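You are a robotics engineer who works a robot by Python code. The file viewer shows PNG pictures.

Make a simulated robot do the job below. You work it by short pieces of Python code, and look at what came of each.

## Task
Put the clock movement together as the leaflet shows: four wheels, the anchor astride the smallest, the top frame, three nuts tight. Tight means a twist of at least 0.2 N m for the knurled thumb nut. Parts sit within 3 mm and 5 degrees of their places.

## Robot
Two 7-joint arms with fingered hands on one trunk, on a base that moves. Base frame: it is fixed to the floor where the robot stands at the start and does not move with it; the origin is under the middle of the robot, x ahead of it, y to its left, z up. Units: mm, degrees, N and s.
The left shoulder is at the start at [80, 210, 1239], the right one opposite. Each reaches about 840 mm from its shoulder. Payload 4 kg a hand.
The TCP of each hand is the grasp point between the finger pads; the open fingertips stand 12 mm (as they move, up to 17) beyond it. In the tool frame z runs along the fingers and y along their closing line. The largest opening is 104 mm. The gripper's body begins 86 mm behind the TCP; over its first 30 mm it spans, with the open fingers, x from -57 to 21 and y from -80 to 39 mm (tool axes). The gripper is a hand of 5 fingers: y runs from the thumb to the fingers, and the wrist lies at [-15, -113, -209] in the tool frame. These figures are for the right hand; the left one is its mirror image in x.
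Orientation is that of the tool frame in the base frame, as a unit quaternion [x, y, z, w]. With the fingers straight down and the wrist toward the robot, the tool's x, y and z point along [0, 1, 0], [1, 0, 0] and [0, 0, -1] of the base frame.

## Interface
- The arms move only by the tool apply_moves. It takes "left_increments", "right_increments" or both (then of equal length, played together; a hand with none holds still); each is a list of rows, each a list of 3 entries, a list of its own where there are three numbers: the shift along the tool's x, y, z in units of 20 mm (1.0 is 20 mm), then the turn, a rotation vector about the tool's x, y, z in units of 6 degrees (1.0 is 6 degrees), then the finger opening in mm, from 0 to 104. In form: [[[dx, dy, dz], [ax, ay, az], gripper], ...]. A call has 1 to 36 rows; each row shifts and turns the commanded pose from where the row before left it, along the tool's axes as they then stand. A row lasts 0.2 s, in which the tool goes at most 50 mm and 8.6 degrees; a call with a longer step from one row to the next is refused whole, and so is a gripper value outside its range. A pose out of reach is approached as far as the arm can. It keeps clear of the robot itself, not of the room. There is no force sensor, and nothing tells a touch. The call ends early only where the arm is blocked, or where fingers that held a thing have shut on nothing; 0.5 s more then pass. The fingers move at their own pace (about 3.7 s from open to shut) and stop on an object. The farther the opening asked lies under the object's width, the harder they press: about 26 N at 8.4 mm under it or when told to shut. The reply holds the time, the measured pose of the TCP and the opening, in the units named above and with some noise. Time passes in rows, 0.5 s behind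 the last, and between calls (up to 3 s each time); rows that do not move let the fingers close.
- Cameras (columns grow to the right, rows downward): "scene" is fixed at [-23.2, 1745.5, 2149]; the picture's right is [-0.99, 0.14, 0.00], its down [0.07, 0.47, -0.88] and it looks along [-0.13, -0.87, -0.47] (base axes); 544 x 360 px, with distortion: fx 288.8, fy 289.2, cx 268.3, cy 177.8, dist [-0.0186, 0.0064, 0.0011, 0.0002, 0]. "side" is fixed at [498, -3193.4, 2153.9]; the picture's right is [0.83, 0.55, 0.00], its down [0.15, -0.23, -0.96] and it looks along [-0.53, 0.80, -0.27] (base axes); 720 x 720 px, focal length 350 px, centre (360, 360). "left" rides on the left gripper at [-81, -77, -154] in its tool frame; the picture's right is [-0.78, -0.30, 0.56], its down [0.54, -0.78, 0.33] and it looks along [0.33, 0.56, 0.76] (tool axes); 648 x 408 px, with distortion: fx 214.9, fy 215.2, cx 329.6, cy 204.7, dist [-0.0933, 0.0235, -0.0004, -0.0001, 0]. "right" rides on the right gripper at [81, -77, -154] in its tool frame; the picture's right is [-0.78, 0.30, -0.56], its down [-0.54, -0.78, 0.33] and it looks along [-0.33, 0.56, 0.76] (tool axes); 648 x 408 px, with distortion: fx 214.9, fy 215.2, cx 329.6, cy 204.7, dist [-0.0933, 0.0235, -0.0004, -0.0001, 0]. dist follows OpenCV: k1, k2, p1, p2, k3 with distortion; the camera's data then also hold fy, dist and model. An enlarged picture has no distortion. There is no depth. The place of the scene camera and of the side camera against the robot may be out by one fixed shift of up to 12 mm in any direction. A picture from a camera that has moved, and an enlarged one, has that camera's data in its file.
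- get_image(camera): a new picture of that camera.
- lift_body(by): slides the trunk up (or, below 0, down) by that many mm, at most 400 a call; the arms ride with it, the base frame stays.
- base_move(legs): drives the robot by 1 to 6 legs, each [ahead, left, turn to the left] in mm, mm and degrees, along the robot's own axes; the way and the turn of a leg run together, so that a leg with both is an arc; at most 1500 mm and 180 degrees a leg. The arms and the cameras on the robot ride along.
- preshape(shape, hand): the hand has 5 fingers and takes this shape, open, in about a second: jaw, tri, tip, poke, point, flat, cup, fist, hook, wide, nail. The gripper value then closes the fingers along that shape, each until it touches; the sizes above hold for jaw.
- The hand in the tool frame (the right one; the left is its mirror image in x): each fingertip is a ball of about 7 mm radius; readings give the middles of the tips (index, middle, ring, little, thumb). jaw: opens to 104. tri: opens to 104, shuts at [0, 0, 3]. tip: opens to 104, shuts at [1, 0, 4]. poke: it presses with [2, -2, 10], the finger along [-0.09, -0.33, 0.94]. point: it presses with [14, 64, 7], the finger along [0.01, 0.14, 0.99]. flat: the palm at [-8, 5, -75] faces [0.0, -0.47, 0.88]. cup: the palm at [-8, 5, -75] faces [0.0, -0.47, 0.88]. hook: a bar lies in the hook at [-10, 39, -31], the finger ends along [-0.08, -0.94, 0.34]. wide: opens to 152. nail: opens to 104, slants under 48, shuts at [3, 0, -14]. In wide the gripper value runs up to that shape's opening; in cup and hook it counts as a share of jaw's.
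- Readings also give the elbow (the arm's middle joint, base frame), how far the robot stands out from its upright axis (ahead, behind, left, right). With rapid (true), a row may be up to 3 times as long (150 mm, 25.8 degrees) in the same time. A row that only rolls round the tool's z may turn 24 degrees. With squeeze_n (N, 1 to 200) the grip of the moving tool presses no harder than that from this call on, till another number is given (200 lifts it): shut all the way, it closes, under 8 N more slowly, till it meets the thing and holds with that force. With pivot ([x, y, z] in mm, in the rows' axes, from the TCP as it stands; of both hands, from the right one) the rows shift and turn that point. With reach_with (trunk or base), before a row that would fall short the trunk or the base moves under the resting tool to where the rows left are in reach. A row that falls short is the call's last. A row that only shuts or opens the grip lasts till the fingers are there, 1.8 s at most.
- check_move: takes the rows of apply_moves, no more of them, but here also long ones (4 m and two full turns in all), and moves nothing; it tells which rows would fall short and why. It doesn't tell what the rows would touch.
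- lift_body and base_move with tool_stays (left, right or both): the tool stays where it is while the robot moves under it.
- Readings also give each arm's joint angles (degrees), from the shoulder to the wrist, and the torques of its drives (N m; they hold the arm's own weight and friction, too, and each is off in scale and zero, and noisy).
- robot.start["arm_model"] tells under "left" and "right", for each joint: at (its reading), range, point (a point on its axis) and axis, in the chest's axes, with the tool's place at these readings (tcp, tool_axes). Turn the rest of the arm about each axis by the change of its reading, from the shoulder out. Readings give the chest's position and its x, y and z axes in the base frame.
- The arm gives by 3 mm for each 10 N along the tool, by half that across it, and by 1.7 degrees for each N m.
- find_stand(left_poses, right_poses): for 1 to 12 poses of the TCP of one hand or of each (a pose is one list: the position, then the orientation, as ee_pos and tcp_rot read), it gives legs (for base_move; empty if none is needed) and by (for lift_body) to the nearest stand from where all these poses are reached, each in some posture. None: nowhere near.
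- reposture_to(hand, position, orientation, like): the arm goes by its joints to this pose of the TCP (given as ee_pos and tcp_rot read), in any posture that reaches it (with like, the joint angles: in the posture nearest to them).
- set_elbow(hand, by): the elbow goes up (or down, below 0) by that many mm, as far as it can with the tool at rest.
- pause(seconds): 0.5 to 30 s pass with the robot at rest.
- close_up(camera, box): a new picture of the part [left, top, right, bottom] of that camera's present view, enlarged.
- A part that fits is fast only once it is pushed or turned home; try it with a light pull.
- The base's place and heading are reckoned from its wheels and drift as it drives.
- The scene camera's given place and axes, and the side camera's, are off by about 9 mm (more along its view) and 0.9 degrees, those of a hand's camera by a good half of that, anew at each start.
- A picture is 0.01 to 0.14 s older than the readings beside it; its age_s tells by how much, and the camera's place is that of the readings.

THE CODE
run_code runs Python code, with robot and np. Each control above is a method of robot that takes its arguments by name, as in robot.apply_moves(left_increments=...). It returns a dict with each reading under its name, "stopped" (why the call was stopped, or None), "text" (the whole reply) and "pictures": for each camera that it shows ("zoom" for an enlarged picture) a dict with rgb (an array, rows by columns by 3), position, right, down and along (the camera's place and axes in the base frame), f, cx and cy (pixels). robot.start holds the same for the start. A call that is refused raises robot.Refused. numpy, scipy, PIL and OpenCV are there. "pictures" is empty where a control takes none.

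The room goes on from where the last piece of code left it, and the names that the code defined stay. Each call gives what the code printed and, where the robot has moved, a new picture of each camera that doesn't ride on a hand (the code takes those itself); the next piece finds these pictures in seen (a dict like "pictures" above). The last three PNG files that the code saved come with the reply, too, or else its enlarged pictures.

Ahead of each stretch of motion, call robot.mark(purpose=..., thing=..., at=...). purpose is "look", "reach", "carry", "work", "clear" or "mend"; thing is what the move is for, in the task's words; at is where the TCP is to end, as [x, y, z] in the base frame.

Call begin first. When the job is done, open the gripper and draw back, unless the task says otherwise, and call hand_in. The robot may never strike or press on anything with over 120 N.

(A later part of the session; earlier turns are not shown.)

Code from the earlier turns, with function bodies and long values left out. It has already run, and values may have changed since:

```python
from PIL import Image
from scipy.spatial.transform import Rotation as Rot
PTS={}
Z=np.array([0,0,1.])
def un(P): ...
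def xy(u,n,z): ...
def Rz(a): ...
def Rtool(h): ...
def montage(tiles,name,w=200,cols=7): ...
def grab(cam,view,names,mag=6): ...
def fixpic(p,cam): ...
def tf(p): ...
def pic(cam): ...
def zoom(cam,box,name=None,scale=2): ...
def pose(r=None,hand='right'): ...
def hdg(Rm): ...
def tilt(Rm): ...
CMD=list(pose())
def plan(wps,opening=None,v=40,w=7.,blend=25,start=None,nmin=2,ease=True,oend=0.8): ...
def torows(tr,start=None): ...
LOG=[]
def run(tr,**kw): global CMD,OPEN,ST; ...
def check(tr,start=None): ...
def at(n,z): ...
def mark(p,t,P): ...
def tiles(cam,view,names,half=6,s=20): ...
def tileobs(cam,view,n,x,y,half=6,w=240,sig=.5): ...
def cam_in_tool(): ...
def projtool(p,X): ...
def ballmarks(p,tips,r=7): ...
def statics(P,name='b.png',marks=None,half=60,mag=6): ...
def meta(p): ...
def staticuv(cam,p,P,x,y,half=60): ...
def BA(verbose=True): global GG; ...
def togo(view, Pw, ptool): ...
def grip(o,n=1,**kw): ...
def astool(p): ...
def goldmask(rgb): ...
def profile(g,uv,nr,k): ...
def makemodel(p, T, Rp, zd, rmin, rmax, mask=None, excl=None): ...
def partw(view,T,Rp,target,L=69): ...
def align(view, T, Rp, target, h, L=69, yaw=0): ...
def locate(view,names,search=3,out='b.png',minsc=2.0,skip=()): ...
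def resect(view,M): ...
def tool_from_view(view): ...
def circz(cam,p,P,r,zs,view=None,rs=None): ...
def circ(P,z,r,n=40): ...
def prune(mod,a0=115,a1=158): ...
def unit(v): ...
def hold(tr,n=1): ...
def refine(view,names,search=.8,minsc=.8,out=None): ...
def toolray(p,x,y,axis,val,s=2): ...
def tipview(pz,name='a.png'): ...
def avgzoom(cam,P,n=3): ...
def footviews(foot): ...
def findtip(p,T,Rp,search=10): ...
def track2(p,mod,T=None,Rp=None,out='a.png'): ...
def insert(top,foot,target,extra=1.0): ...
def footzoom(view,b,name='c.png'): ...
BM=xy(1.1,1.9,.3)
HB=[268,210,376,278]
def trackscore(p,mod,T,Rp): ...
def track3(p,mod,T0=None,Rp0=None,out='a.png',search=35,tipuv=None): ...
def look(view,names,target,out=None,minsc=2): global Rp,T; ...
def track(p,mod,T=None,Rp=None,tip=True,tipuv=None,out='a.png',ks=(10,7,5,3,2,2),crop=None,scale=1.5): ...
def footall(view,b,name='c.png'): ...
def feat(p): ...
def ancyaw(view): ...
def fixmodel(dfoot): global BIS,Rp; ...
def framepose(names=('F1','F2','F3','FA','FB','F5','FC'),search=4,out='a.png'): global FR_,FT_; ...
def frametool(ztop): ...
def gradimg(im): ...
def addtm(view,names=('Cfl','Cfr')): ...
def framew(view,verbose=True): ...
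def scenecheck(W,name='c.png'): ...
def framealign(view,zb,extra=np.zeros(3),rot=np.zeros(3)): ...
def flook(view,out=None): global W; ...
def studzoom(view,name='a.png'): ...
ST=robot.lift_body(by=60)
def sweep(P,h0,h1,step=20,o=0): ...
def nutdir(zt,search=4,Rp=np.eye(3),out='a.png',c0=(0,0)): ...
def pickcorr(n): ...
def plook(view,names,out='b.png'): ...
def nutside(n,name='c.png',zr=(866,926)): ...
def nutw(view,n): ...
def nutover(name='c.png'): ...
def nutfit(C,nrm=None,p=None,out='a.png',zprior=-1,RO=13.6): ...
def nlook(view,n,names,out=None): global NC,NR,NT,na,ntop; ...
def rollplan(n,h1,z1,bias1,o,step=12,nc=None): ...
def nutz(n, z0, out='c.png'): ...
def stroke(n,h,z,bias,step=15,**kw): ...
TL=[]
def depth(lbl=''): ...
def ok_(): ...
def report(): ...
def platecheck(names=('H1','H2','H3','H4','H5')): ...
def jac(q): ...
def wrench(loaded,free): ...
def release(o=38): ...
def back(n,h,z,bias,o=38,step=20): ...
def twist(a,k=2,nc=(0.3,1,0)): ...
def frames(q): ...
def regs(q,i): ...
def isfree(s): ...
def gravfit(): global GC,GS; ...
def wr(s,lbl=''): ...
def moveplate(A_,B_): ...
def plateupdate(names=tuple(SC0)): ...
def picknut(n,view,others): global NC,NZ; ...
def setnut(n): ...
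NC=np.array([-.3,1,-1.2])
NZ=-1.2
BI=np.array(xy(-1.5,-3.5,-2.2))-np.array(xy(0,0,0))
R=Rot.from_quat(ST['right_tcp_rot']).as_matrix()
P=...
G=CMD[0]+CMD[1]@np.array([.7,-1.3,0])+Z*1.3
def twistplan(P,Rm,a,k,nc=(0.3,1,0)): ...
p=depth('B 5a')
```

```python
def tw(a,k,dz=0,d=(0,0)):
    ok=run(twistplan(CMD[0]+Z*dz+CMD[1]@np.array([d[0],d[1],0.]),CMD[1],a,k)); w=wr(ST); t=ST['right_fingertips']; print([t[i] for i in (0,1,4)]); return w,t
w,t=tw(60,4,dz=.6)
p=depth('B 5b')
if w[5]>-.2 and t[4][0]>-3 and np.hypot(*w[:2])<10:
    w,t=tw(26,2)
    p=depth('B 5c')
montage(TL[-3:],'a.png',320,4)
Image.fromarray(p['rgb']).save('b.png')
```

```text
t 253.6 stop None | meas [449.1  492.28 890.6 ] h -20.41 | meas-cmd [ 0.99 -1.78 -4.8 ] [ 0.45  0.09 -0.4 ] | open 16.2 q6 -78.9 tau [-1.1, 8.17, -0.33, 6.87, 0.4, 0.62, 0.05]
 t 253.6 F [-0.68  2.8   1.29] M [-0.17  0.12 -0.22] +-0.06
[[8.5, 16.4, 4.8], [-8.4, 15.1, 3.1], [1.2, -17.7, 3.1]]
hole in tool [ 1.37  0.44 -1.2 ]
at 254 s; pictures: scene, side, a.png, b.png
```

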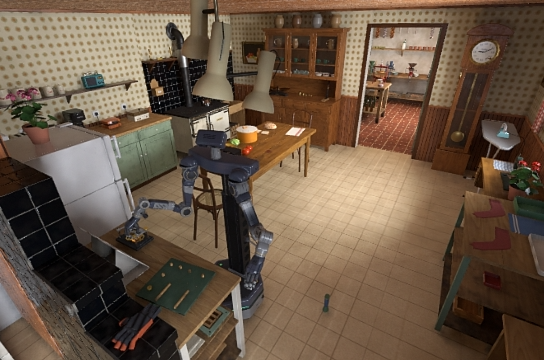

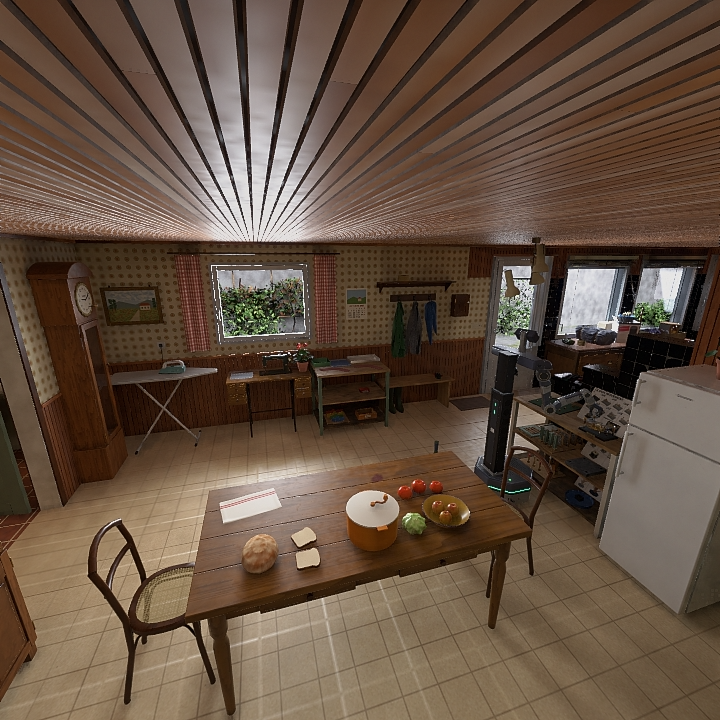

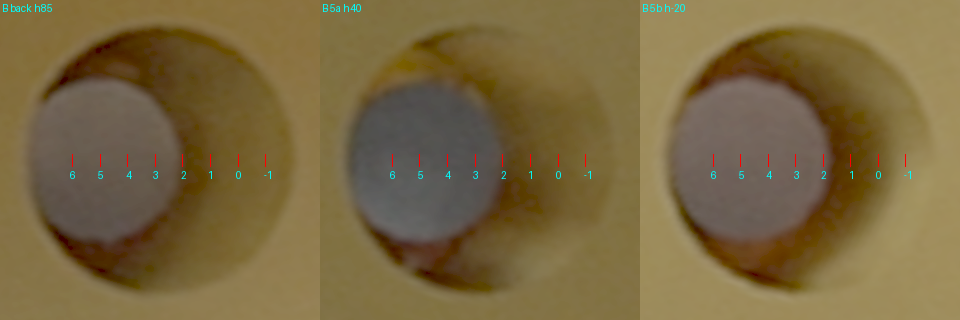

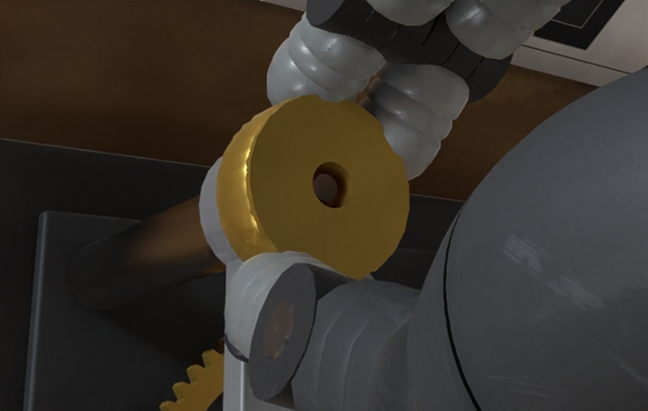

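```python
for i in range(5):
    w,t=tw(15,2)
    if w[5]<-.42 or t[4][0]<-4.5 or np.hypot(*w[:2])>11 or ST['right_opening']<14: break
p=depth('B 5c')
montage(TL[-3:],'a.png',320,4)
Image.fromarray(p['rgb']).save('b.png')
```

```text
t 254.4 stop None | meas [448.5  490.41 890.2 ] h -35.23 | meas-cmd [ 0.66 -3.71 -5.2 ] [ 0.46 -0.09 -0.23] | open 16.2 q6 -80.0 tau [-2.03, 8.47, -0.97, 6.87, 0.58, 0.49, 0.08]
 t 254.4 F [-0.5   4.72  2.15] M [-0.09  0.2  -0.21] +-0.07
[[8.5, 16.4, 4.8], [-8.4, 15.1, 3.1], [1.2, -17.7, 3.1]]
t 255.1 stop None | meas [448.28 490.35 890.2 ] h -49.92 | meas-cmd [ 0.69 -3.89 -5.2 ] [ 0.33 -0.14  0.08] | open 16.2 q6 -84.3 tau [-1.42, 9.76, -0.64, 7.19, -0.09, 0.99, 0.12]
 t 255.1 F [1.25 2.86 2.87] M [-0.16  0.16 -0.28] +-0.06
[[8.5, 16.4, 4.8], [-8.4, 15.1, 3.1], [-0.6, -18.3, 2.9]]
t 255.8 stop None | meas [447.6  490.81 889.5 ] h -64.97 | meas-cmd [ 0.21 -3.6  -5.9 ] [ 0.2  -0.16  0.03] | open 16.6 q6 -91.2 tau [-1.68, 10.13, -0.55, 6.98, -0.16, 0.72, 0.13]
 t 255.8 F [1.19 3.41 2.88] M [-0.05  0.14 -0.28] +-0.07
[[8.5, 16.4, 4.8], [-7.4, 14.4, 3.9], [-1.5, -16.6, 2.1]]
t 256.6 stop None | meas [444.9  490.68 891.1 ] h -80.25 | meas-cmd [-2.33 -3.95 -4.3 ] [ 0.36 -0.   -0.25] | open 15.7 q6 -98.7 tau [-1.41, 11.61, -0.37, 6.91, -0.4, 0.9, 0.17]
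 t 256.6 F [2.94 2.06 2.86] M [ 0.04  0.12 -0.25] +-0.07
[[11.4, 15.3, 3.7], [-8.3, 15.4, 4.3], [-1.9, -16.6, 2.4]]
t 257.3 stop None | meas [445.66 492.69 889.4 ] h -95.23 | meas-cmd [-1.49 -2.2  -6.  ] [ 0.2  -0.1  -0.23] | open 15.7 q6 -106.3 tau [-1.12, 11.68, -0.06, 6.52, -0.69, 0.09, 0.12]
 t 257.3 F [0.81 2.   2.91] M [ 0.04  0.13 -0.33] +-0.07
[[10.9, 13.3, 4.3], [-7.2, 16.7, 3.6], [-0.1, -15.5, 1.7]]
hole in tool [ 0.23  1.35 -1.2 ]
at 257 s; pictures: scene, side, a.png, b.png
```

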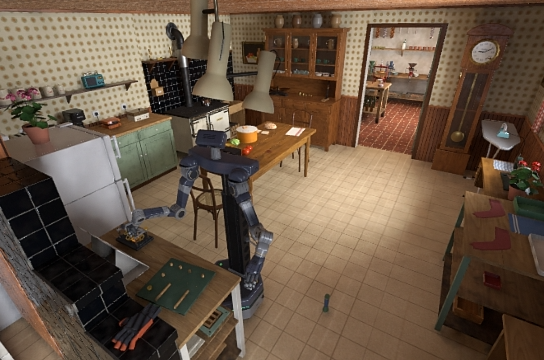

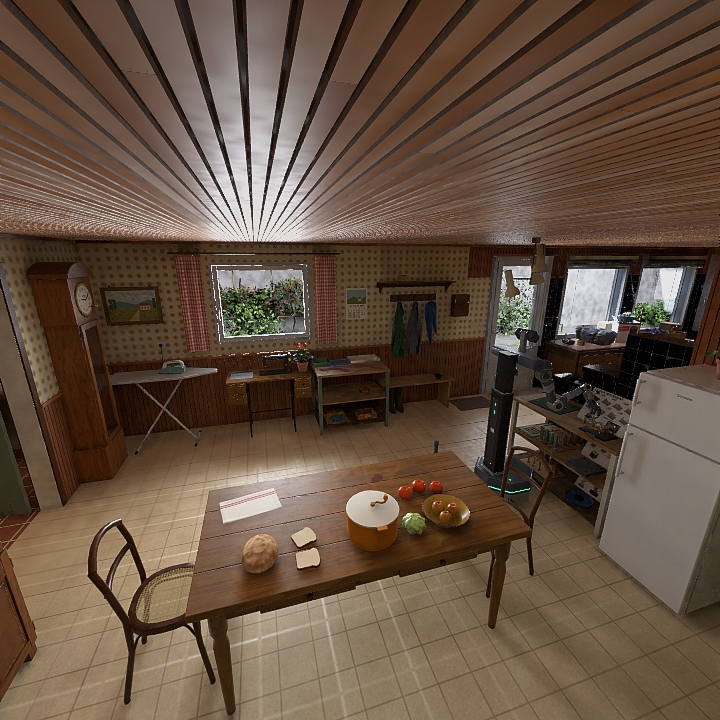

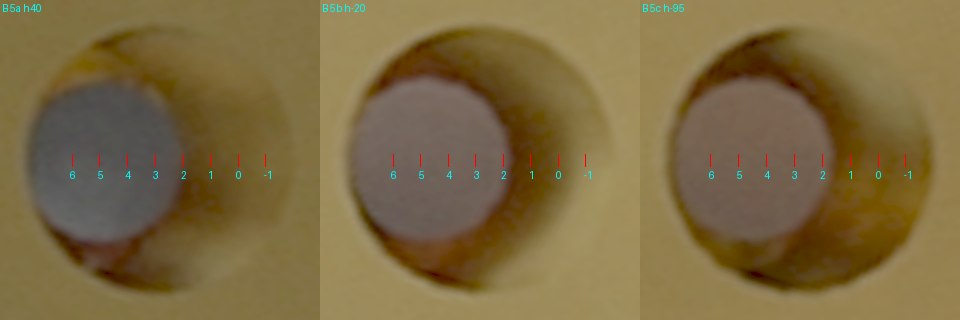

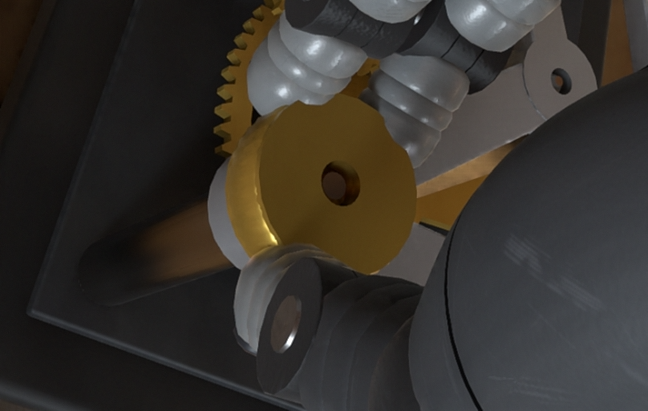

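```python
for i in range(2):
    w,t=tw(11,2)
    if w[5]<-.55 or t[4][0]<-6.5 or t[4][0]>2.5 or np.hypot(*w[:2])>10 or ST['right_opening']<13.5: break
p=depth('B 5d')
montage(TL[-3:],'a.png',320,4)
Image.fromarray(p['rgb']).save('b.png')
```

```text
t 258.0 stop None | meas [445.69 492.06 889.7 ] h -106.03 | meas-cmd [-1.43 -3.04 -5.7 ] [ 0.39 -0.24 -0.03] | open 15.3 q6 -110.6 tau [-0.23, 12.02, 0.02, 6.58, -0.77, 0.13, 0.15]
 t 258.0 F [1.09 0.62 2.26] M [ 0.12  0.02 -0.28] +-0.07
[[10.9, 13.3, 4.3], [-6.2, 16.2, 5.1], [-0.2, -16.6, 1.7]]
t 258.9 stop None | meas [444.31 492.7  890.7 ] h -116.51 | meas-cmd [-2.83 -2.59 -4.7 ] [ 0.18 -0.14  0.49] | open 15.7 q6 -114.7 tau [0.43, 10.68, -0.01, 6.17, -1.06, -0.86, 0.1]
 t 258.9 F [-2.88  0.88  1.67] M [-0.09 -0.03 -0.27] +-0.07
[[10.9, 13.3, 4.3], [-10.2, 15.5, 3.3], [0.7, -16.2, 2.3]]
hole in tool [-0.29  1.52 -1.2 ]
at 259 s; pictures: scene, side, a.png, b.png
```

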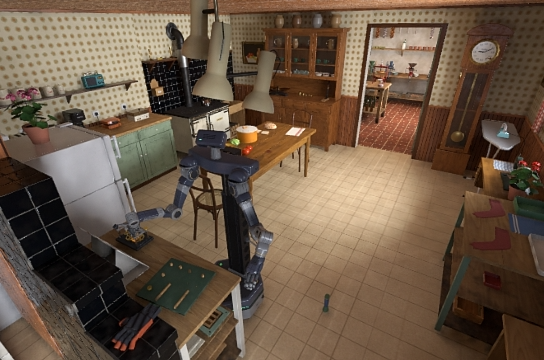

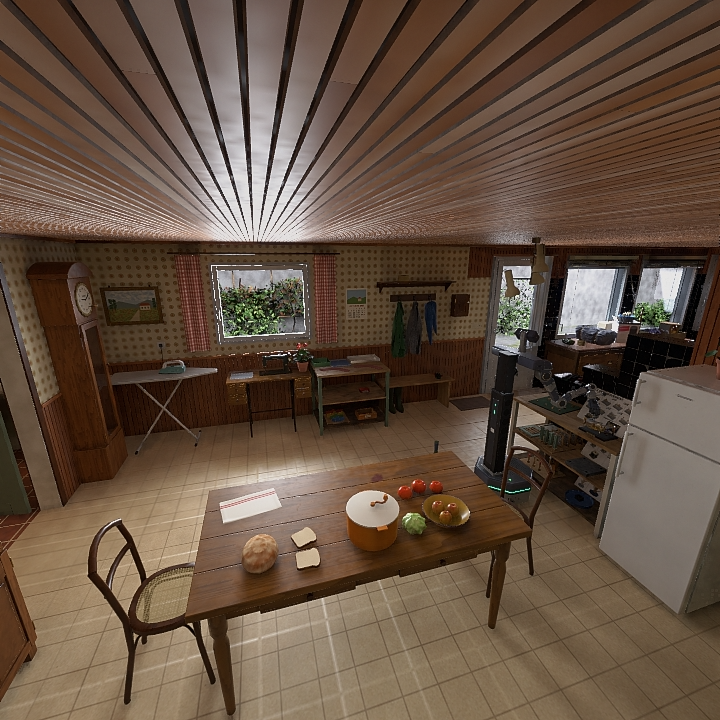

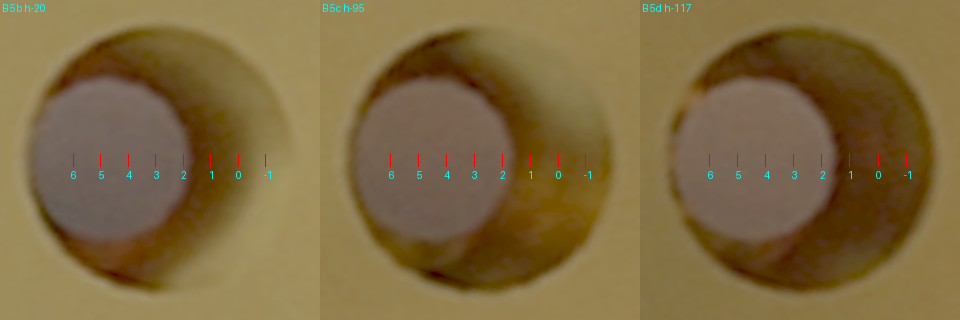

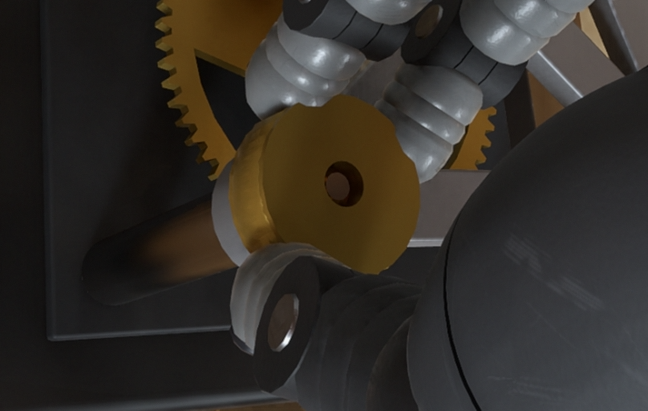

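```python
s0=ST
mark('work','second nut',at('PB',891))
grip(40); print(wrench([s0],[ST])); wr(ST)
p=depth('B open')
BI=np.array(xy(-1.6,-3.0,-5.2))-np.array(xy(0,0,0))
back('PB',35,890.8,BI,o=40)
p=depth('B back'); montage(TL[-4:],'a.png',320,4)
Image.fromarray(p['rgb']).save('b.png')
wr(ST)
P=np.array(ST['right_ee_pos']); R=Rot.from_quat(ST['right_tcp_rot']).as_matrix(); print('PB in tool by readings',R.T@(at('PB',891.5)-P))
print([l for l,_ in TL])
```

```text
t 260.9 stop None | meas [446.87 492.84 891.1 ] h -116.98 | meas-cmd [-0.27 -2.46 -4.3 ] [0.16 0.02 0.02] | open 40.7 q6 -114.8 tau [0.21, 11.64, -0.07, 5.56, -0.69, 0.0, -0.06]
wrench on nut F [-3.44  1.34  1.85] M [-0.15 -0.09 -0.22] +-0.10
[-3.44  1.34  1.85 -0.15 -0.09 -0.22]
 t 260.9 F [ 0.78 -0.55 -0.3 ] M [ 0.09  0.1  -0.09] +-0.07
hole in tool [-0.18  0.67 -1.2 ]
t 263.2 stop None | meas [447.24 491.82 890.9 ] h 34.93 | meas-cmd [-0.18 -3.2  -5.1 ] [ 0.45 -0.38 -0.07] | open 40.7 q6 -94.5 tau [-0.2, 10.19, 1.35, 6.2, 0.65, 0.5, -0.02]
hole in tool [ 1.25  0.51 -1.2 ]
 t 263.2 F [-0.11 -0.15 -0.2 ] M [ 0.   -0.04 -0.11] +-0.07
PB in tool by readings [ 0.75  1.98 -0.6 ]
['0 h88', '1 h-130', '2 h-120', '3 h-120', '4 h-120', 'B after slip h-120', 'B back h85', 'B 5a h40', 'B 5b h-20', 'B 5c h-95', 'B 5d h-117', 'B open h-117', 'B back h35']
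at 263 s; pictures: scene, side, a.png, b.png
```

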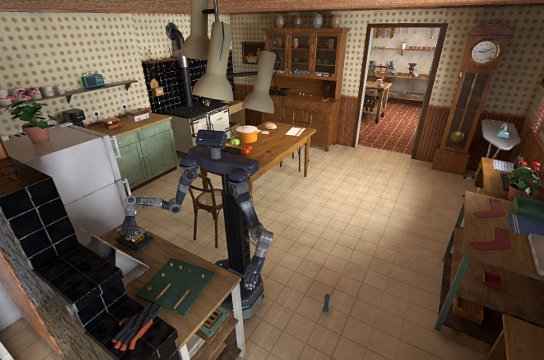

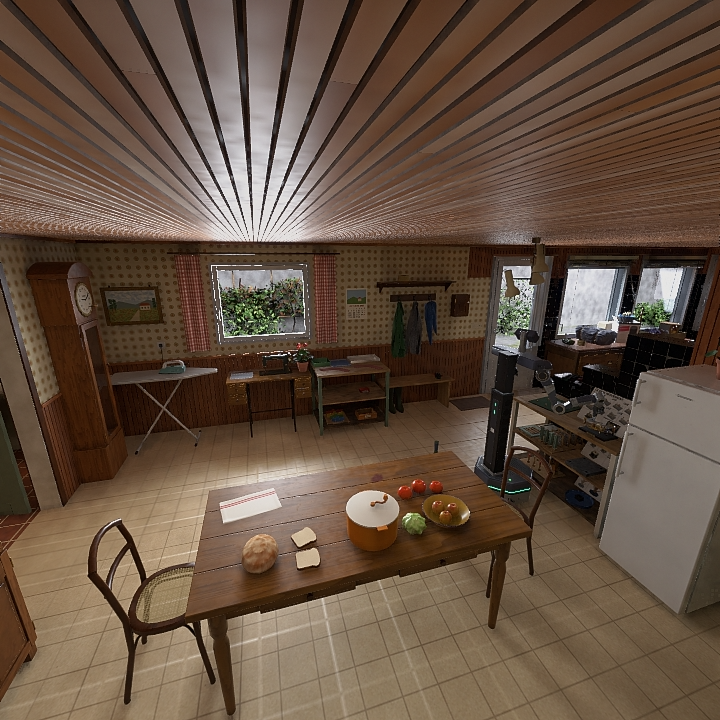

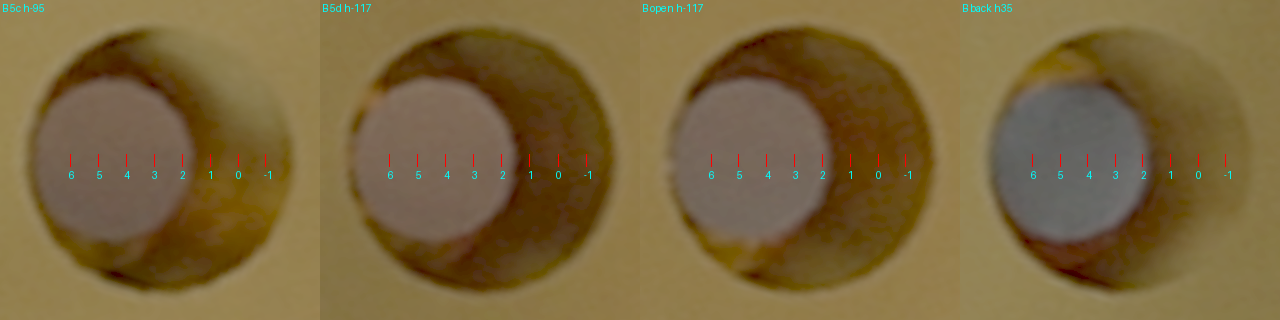

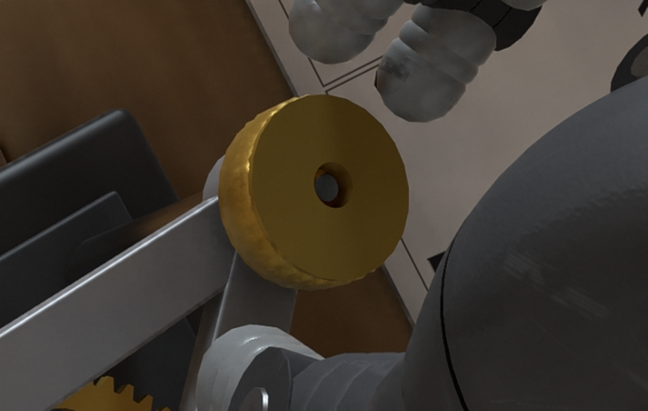

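```python
sfree=ST
G=CMD[0]+CMD[1]@np.array([.8,0,0])
run([(G,CMD[1],0)],squeeze_n=40) 
if ST['right_opening']>19: grip(0)
wr(ST); print(ST['right_fingertips'])
for i in range(6):
    w,t=tw(14,2)
    if w[5]<-.5 or t[4][0]<-5.5 or t[4][0]>3.5 or np.hypot(*w[:2])>11 or ST['right_opening']<14: break
p=depth('B 6')
montage(TL[-3:],'a.png',320,4)
Image.fromarray(p['rgb']).save('b.png')
```

```text
t 264.9 stop None | meas [448.72 490.46 891.1 ] h 34.48 | meas-cmd [ 1.96 -4.1  -4.9 ] [ 0.14 -0.18 -0.52] | open 17.8 q6 -94.4 tau [-1.27, 10.34, 0.68, 6.73, 1.32, 0.6, 0.01]
 t 264.9 F [1.44 2.38 0.87] M [-0.07 -0.03 -0.07] +-0.07
[[9.9, 16.5, 4.7], [-10.8, 15.9, 2.3], [-25.1, -6.3, -60.2], [-36.5, -7.3, -66.6], [1.1, -16.0, 1.4]]
t 265.8 stop None | meas [444.75 490.41 889.2 ] h 21.31 | meas-cmd [-1.83 -3.98 -6.8 ] [0.23 0.28 0.31] | open 16.6 q6 -89.7 tau [-0.17, 11.9, 1.12, 6.78, 0.63, 1.32, 0.07]
 t 265.8 F [ 2.98 -0.98  1.76] M [-0.07  0.19 -0.2 ] +-0.07
[[9.1, 15.7, 2.5], [-11.0, 15.7, 4.3], [-5.6, -16.0, 3.0]]
hole in tool [-2.3   1.03 -1.2 ]
at 266 s; pictures: scene, side, a.png, b.png
```

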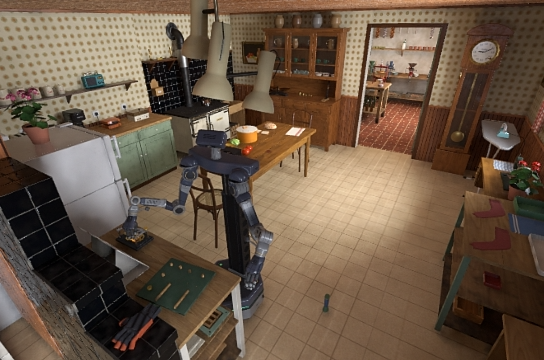

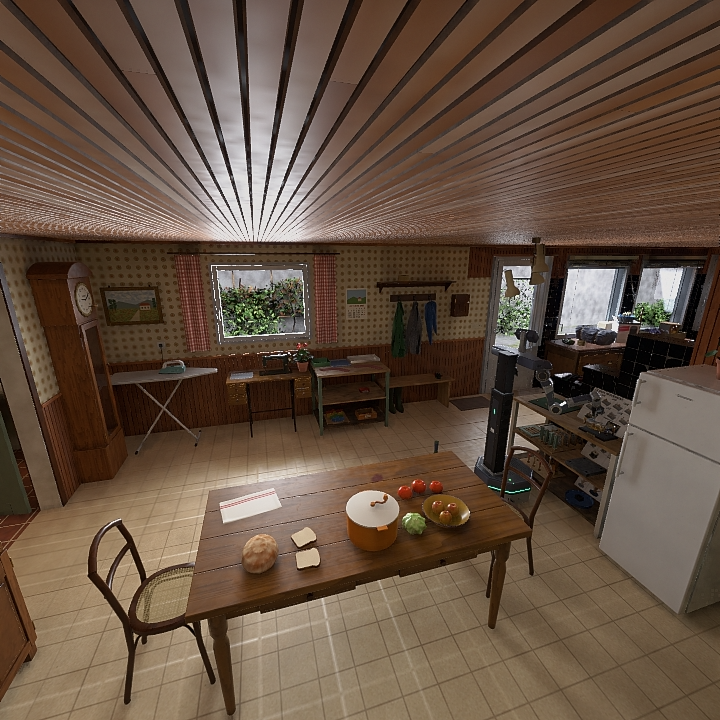

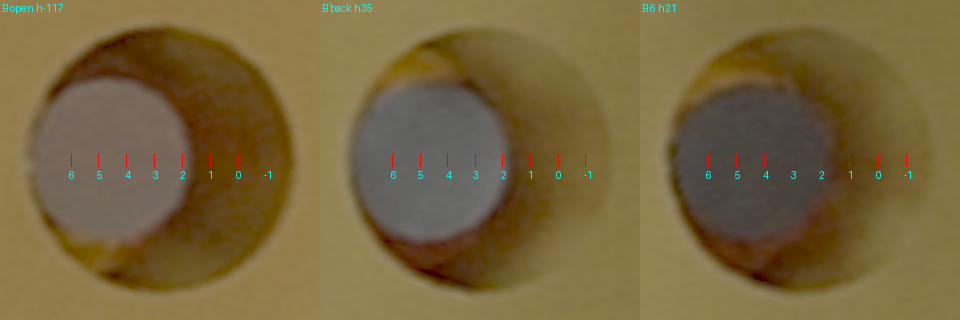

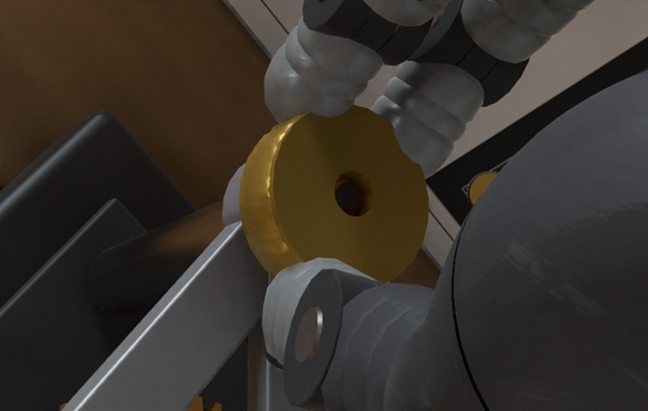

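```python
for c,Rm,s in LOG:
    if 196<s['clock']<203: wr(s,'A h%.0f'%hdg(Rm)); print(s['right_joint torques'])
w,t=tw(12,2)
p=depth('B 6b')
Image.fromarray(p['rgb']).save('b.png')
```

```text
A h-50 t 197.0 F [ 0.29 -0.21 -0.31] M [ 0.01  0.02 -0.05] +-0.06
[-0.14, 4.87, 0.22, 6.14, -0.3, 0.83, -0.04]
A h-50 t 198.7 F [-0.05 -0.48  0.63] M [-0.01 -0.03  0.02] +-0.06
[0.0, 5.04, 0.3, 6.6, -0.38, 0.98, -0.09]
A h-64 t 199.6 F [-3.06 -0.69  2.56] M [ 0.1   0.04 -0.05] +-0.07
[0.99, 5.84, 0.97, 6.7, -1.01, 0.24, -0.13]
A h-78 t 200.4 F [-5.48 -1.53  2.46] M [ 0.08  0.07 -0.37] +-0.07
[1.39, 5.89, 2.04, 6.11, -1.68, -0.68, 0.0]
A h-88 t 201.2 F [-5.59 -1.22  0.55] M [ 0.02  0.13 -0.55] +-0.07
[1.88, 5.69, 1.92, 5.09, -1.61, -1.22, 0.09]
A h-88 t 202.5 F [ 0.34 -0.    0.41] M [ 0.03  0.04 -0.03] +-0.07
[-0.1, 6.67, 0.46, 5.81, -0.68, 0.41, -0.07]
t 266.7 stop None | meas [445.25 490.59 890.6 ] h 9.29 | meas-cmd [-1.14 -3.68 -5.4 ] [ 0.15 -0.05  0.29] | open 16.2 q6 -85.2 tau [0.26, 10.43, 1.25, 7.05, 0.21, 1.77, 0.13]
 t 266.7 F [ 3.17 -1.57  0.65] M [-0.16  0.01 -0.42] +-0.07
[[8.2, 14.0, 2.5], [-9.8, 16.9, 3.2], [-5.7, -16.0, 1.4]]
hole in tool [-2.16  0.61 -1.2 ]
at 267 s; pictures: scene, side, b.png
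```

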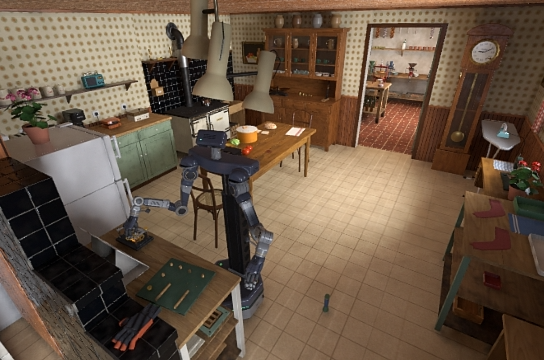

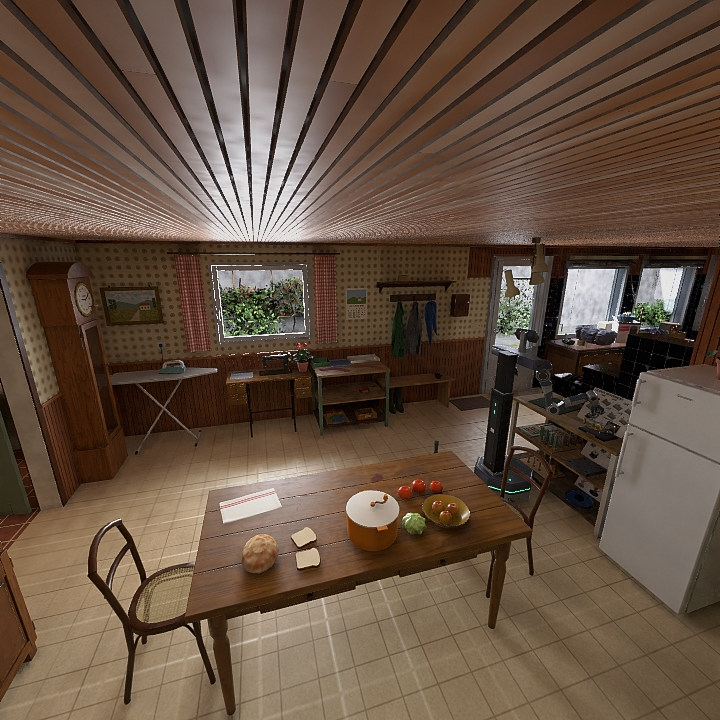

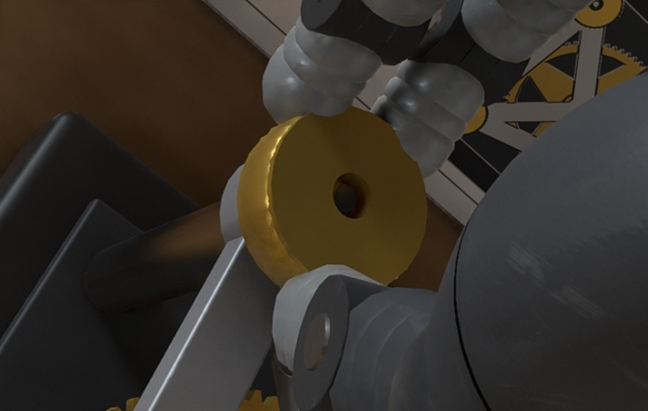

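```python
w,t=tw(11,2)
p=depth('B 6c')
Image.fromarray(p['rgb']).save('b.png')
```

```text
t 267.5 stop None | meas [449.52 490.91 890.5 ] h -1.99 | meas-cmd [ 3.31 -3.29 -5.5 ] [ 0.22 -0.28  0.01] | open 15.3 q6 -82.0 tau [-1.61, 8.37, -0.32, 7.28, 1.22, 0.84, 0.36]
 t 267.5 F [0.71 4.39 1.68] M [-0.12 -0.04 -0.42] +-0.07
[[9.7, 16.2, 5.0], [-8.6, 13.4, 3.0], [-3.9, -16.0, 2.2]]
hole in tool [ 2.54  0.34 -1.2 ]
at 268 s; pictures: scene, side, b.png
```

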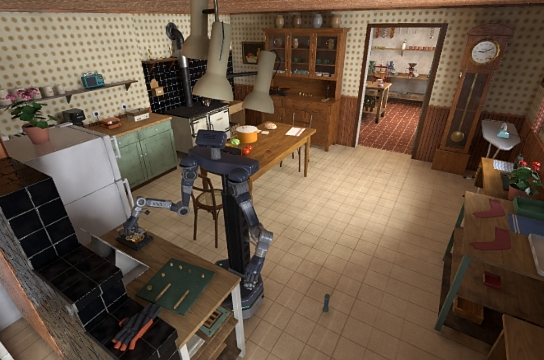

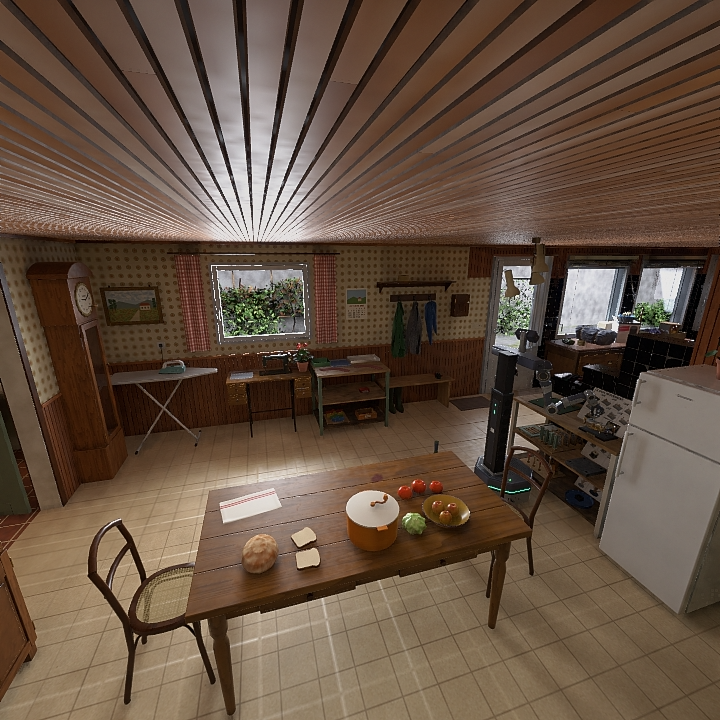

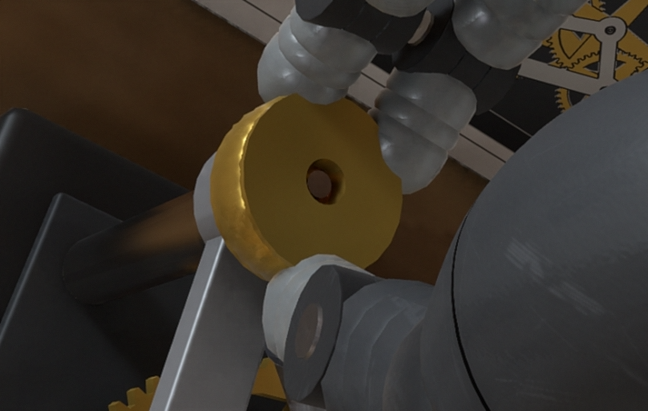

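```python
s1=ST
w,t=tw(8,2)
s0=ST
mark('clear','second nut',at('PB',891))
grip(41); print(wrench([s0],[ST])); wr(ST)
p=depth('B done')
montage(TL[-4:],'a.png',320,4)
Image.fromarray(p['rgb']).save('b.png')
platecheck()
```

```text
t 268.3 stop None | meas [449.42 490.42 890.5 ] h -9.74 | meas-cmd [ 3.36 -3.75 -5.5 ] [ 0.31 -0.27  0.26] | open 15.3 q6 -80.3 tau [-2.47, 8.07, -0.96, 7.1, 1.28, 0.76, 0.5]
 t 268.3 F [1.29 6.02 1.42] M [-0.18  0.06 -0.57] +-0.08
[[9.7, 16.2, 5.0], [-8.6, 13.4, 3.0], [-3.1, -15.5, 2.4]]
t 269.8 stop None | meas [445.22 491.23 890.7 ] h -10.25 | meas-cmd [-0.84 -2.94 -5.3 ] [ 0.06 -0.22 -0.25] | open 43.2 q6 -80.4 tau [0.03, 8.41, 0.46, 6.31, 0.25, 0.85, -0.07]
wrench on nut F [1.26 6.1  1.65] M [-0.16  0.05 -0.54] +-0.10
[ 1.26  6.1   1.65 -0.16  0.05 -0.54]
 t 269.8 F [ 0.2  -0.08 -0.28] M [ 0.01  0.03 -0.01] +-0.06
hole in tool [-0.78  0.55 -1.2 ]
H1 [ 1.3  -1.45] 0.6 | H2 [ 0.06 -3.8 ] 0.3 | H3 [-1.01  0.71] 0.3 | H4 [0.21 1.94] 0.2 | H5 [-0.81  2.55] 0.2 |
at 270 s; pictures: scene, side, a.png, b.png
```

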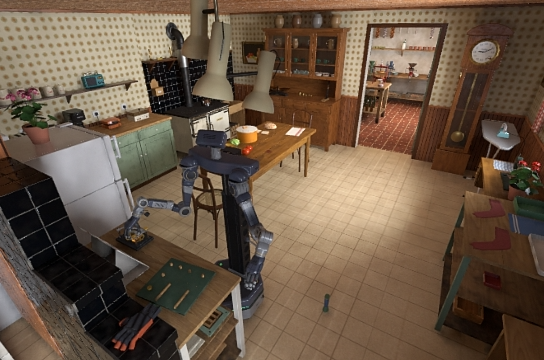

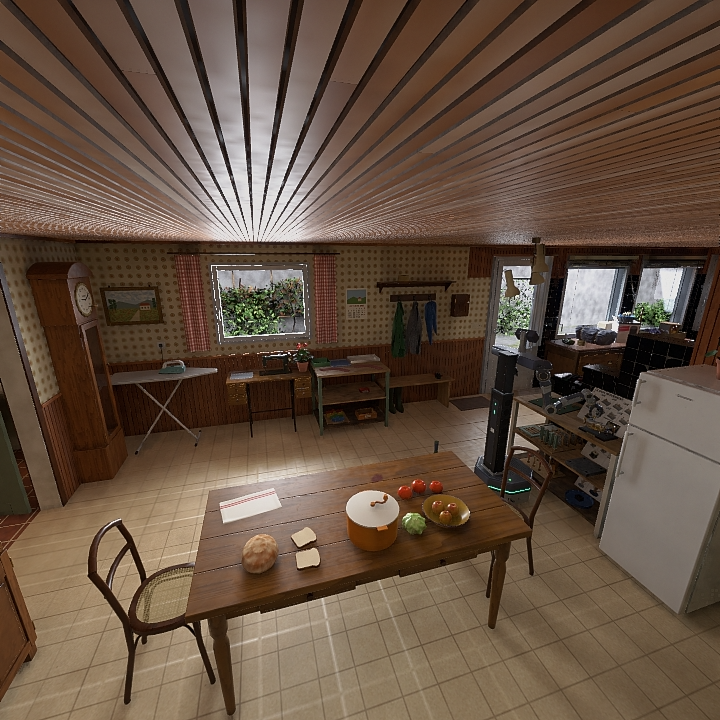

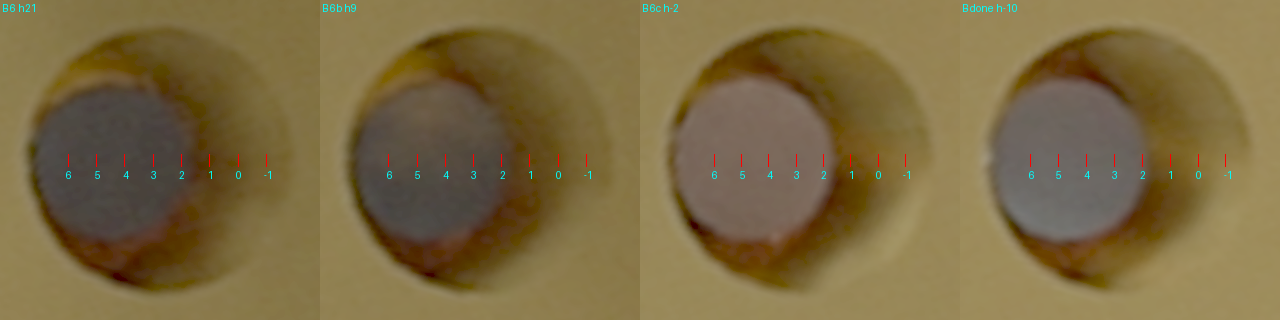

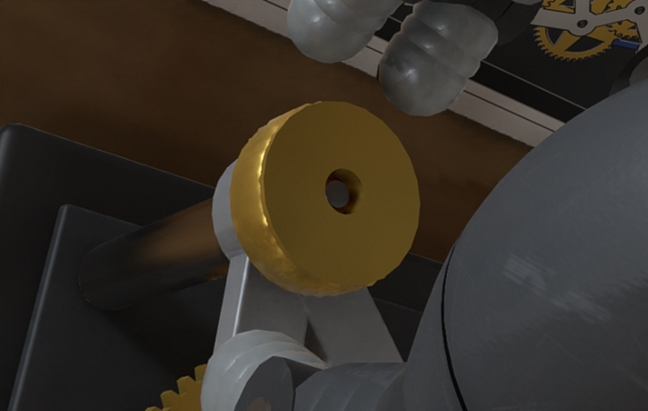

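```python
print('BM',un(BM)-un(np.zeros(3)),'N2',un(PTS['N2']),'left',un(np.array(ST['left_ee_pos'])))
CMD[0]=CMD[0]+np.array(xy(-.9,-3.0,-5.1))-np.array(xy(0,0,0))
print(un(CMD[0]))
statics(PTS['N2'],'a.png',half=22) if 0 else None
statics(PTS['N2'],'a.png')
for h in(-15,0,15):
    tr=plan([(CMD[0]+Z*38,None),(xy(170,510,920),Rtool(h)),(at('N2',872),None),(at('N2',829),None)],41,blend=30)
    print(h,len(tr)); check(tr)
```

```text
BM [1.1 1.9 0.3] N2 [ 76.06 686.84 806.28] left [-481.5   434.74  947.3 ]
[445.16 491.18 890.9 ]
-15 17
check: every row is in reach
right fingertips at the last pose, as now bent (base frame): [[533.0, 485.0, 826.0], [544.0, 471.0, 827.0], [523.0, 438.0, 887.0], [529.0, 428.0, 892.0], [492.0, 447.0, 827.0]]
0 17
check: every row is in reach
right fingertips at the last pose, as now bent (base frame): [[527.0, 489.0, 826.0], [541.0, 478.0, 827.0], [530.0, 441.0, 887.0], [537.0, 433.0, 892.0], [497.0, 441.0, 827.0]]
15 17
check: every row is in reach
right fingertips at the last pose, as now bent (base frame): [[520.0, 491.0, 826.0], [537.0, 484.0, 827.0], [535.0, 445.0, 887.0], [544.0, 440.0, 892.0], [504.0, 437.0, 827.0]]
at 270 s; pictures: scene, side, a.png
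```

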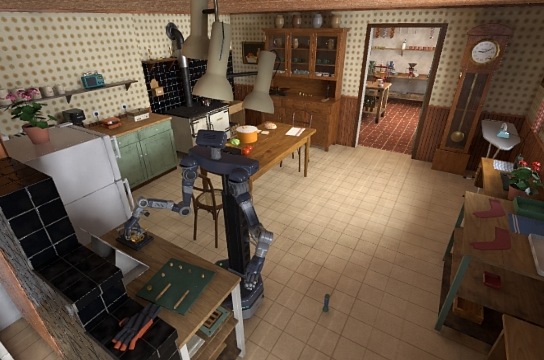

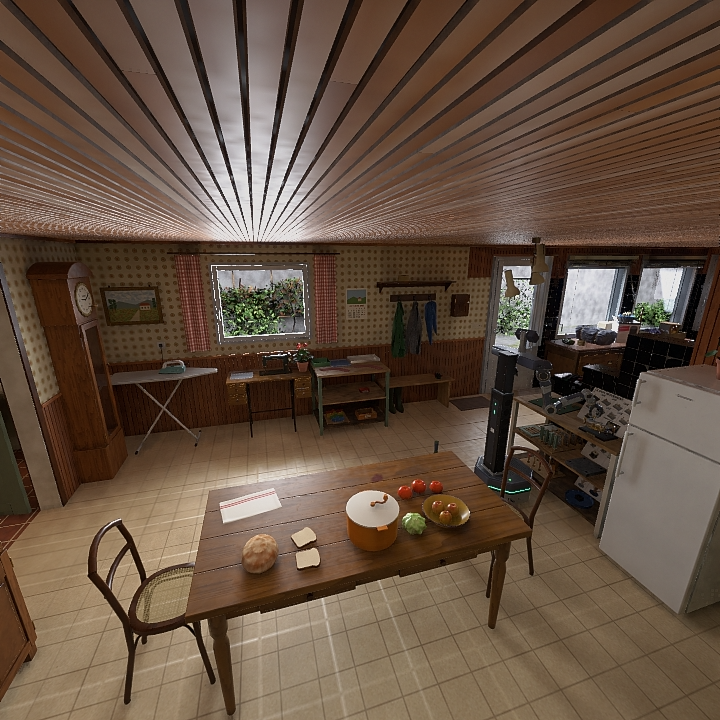

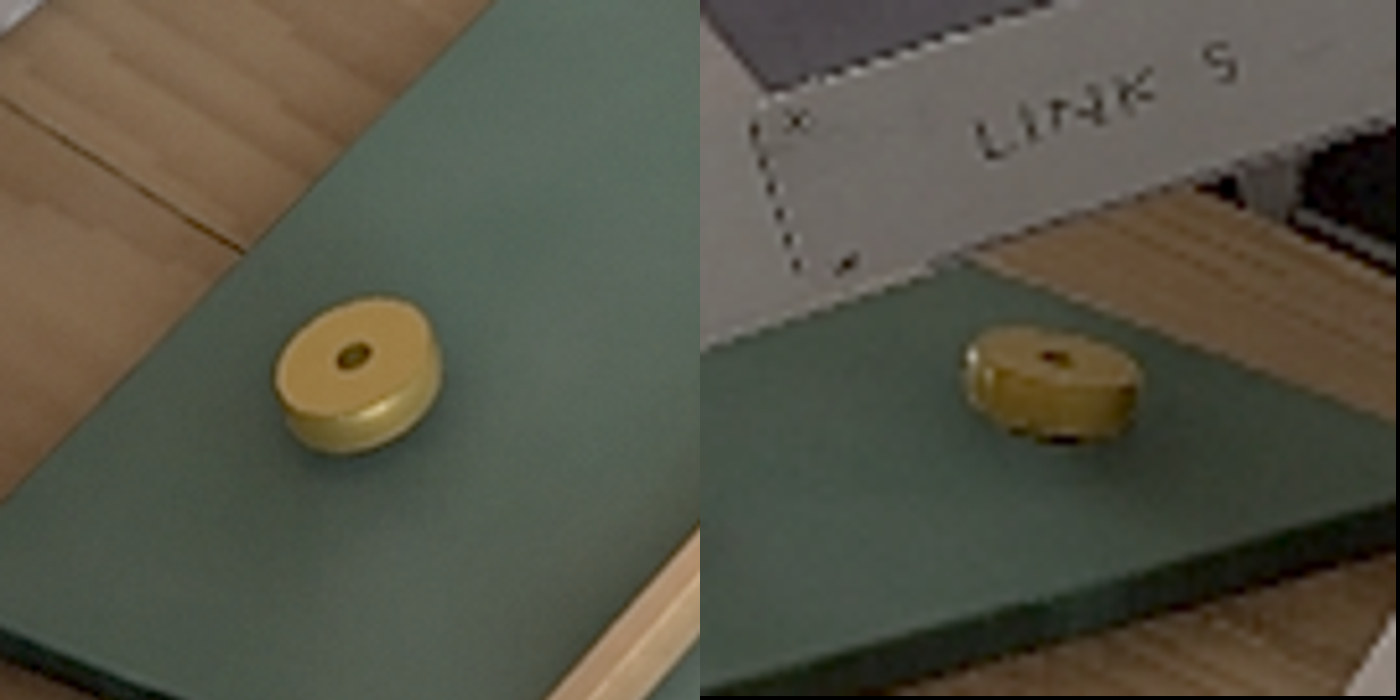

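```python
mark('reach','third nut',at('N2',805))
tr=plan([(CMD[0]+Z*38,None),(xy(170,510,920),Rtool(-10)),(at('N2',872),None),(at('N2',829),None)],41,blend=30)
run(hold(tr))
locate('n2a',['N2'],search=5,out='b.png')
Pt,Rt=tool_from_view('n2a'); print('in tool',Rt.T@(PTS['N2']-Pt), un(Pt))
p=zoom('right',HB); Image.fromarray(p['rgb']).save('a.png')
```

```text
t 274.0 stop None | meas [ 78.6 688.8 829.4] h -10.15 | meas-cmd [2.54 1.96 0.4 ] [ 0.2  -0.3  -0.15] | open 42.9 q6 -56.8 tau [0.14, 14.51, 0.92, 6.92, -0.45, 0.61, -0.08]
resect {'N2': 0.2} tool-cmd [1.22 3.03 1.1 ] tilt [0.41 0.21] h -10.18
in tool [ 0.81 -3.32 23.8 ] [ 77.28 689.88 830.1 ]
at 274 s; pictures: scene, side, b.png, a.png
```

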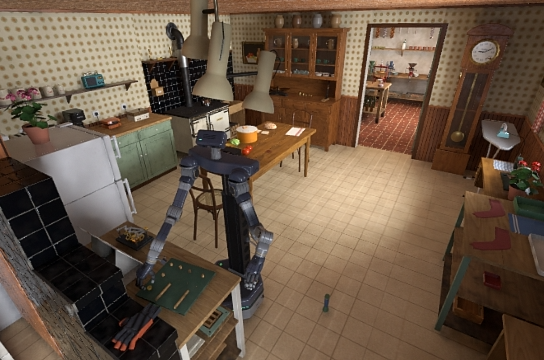

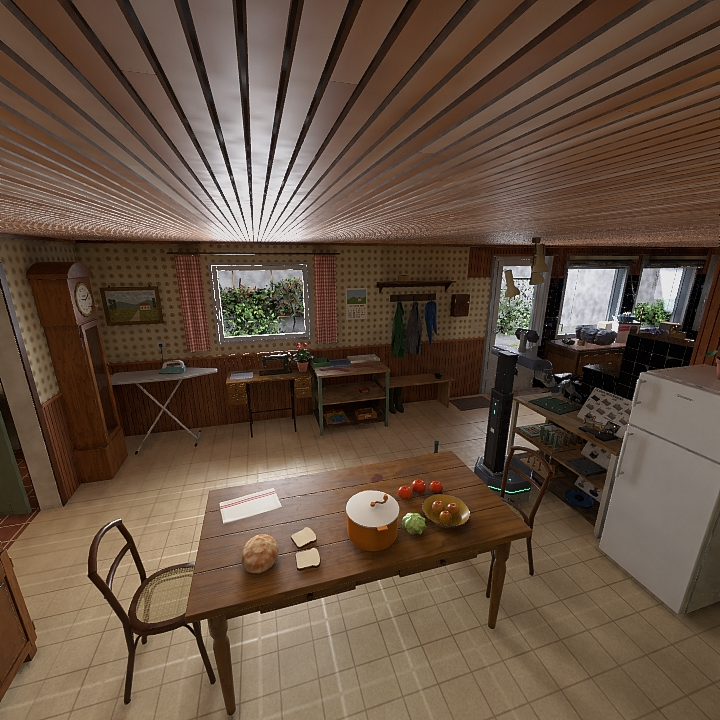

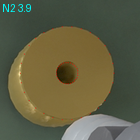

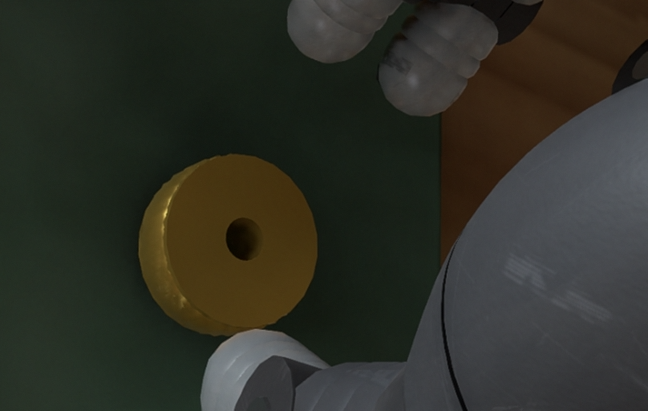

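```python
platecheck(); print()
ok=picknut('N2','n2a',[])
print(ok,NC,NZ,ST['right_fingertips'])
p=zoom('right',HB); Image.fromarray(p['rgb']).save('a.png')
statics(PTS['H2'],'b.png',marks=[PTS[k] for k in('PA','PB','PC','H1','H2','H3','H4','H5')],half=120); 
platecheck()
```

```text
H1 [ 1.3  -1.52] 0.7 | H2 [ 1.19 -1.66] 0.7 | H3 [ 1.11 -1.63] 1.0 | H4 [ 1.4  -1.47] 1.1 | H5 [ 1.44 -1.74] 1.0 | 

t 275.6 stop None | meas [ 76.06 685.34 803.1 ] h -10.25 | meas-cmd [ 1.39  2.5  -0.87] [ 0.2  -0.3  -0.25] | open 35.1 q6 -53.2 tau [0.28, 14.35, 0.42, 6.86, -0.5, 0.6, -0.05]
resect {'N2': 0.3} tool-cmd [1.64 2.27 0.89] tilt [0.36 0.2 ] h -10.28
in tool [ 0.55  1.67 -1.41]
t 277.1 stop None | meas [ 75.99 685.27 803.2 ] h -10.10 | meas-cmd [ 1.31  2.44 -0.77] [ 0.17 -0.19 -0.1 ] | open 17.9 q6 -53.3 tau [-0.01, 14.57, 0.64, 6.33, -0.5, 0.64, -0.08]
nut in tool [ 0.03 -0.79 -1.41] k 1.021 sc 2.5
True [ 0.03 -0.79 -1.41] -1.414183494624241 [[8.6, 13.6, 3.7], [-8.7, 14.7, 3.1], [-25.0, -7.3, -60.0], [-36.1, -8.7, -64.9], [0.4, -18.8, 3.6]]
H1 [ 1.25 -1.53] 0.8 | H2 [ 1.16 -1.69] 0.7 | H3 [ 1.12 -1.65] 1.0 | H4 [ 1.34 -1.48] 1.2 | H5 [ 1.48 -1.76] 0.9 |
at 277 s; pictures: scene, side, a.png, b.png
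```

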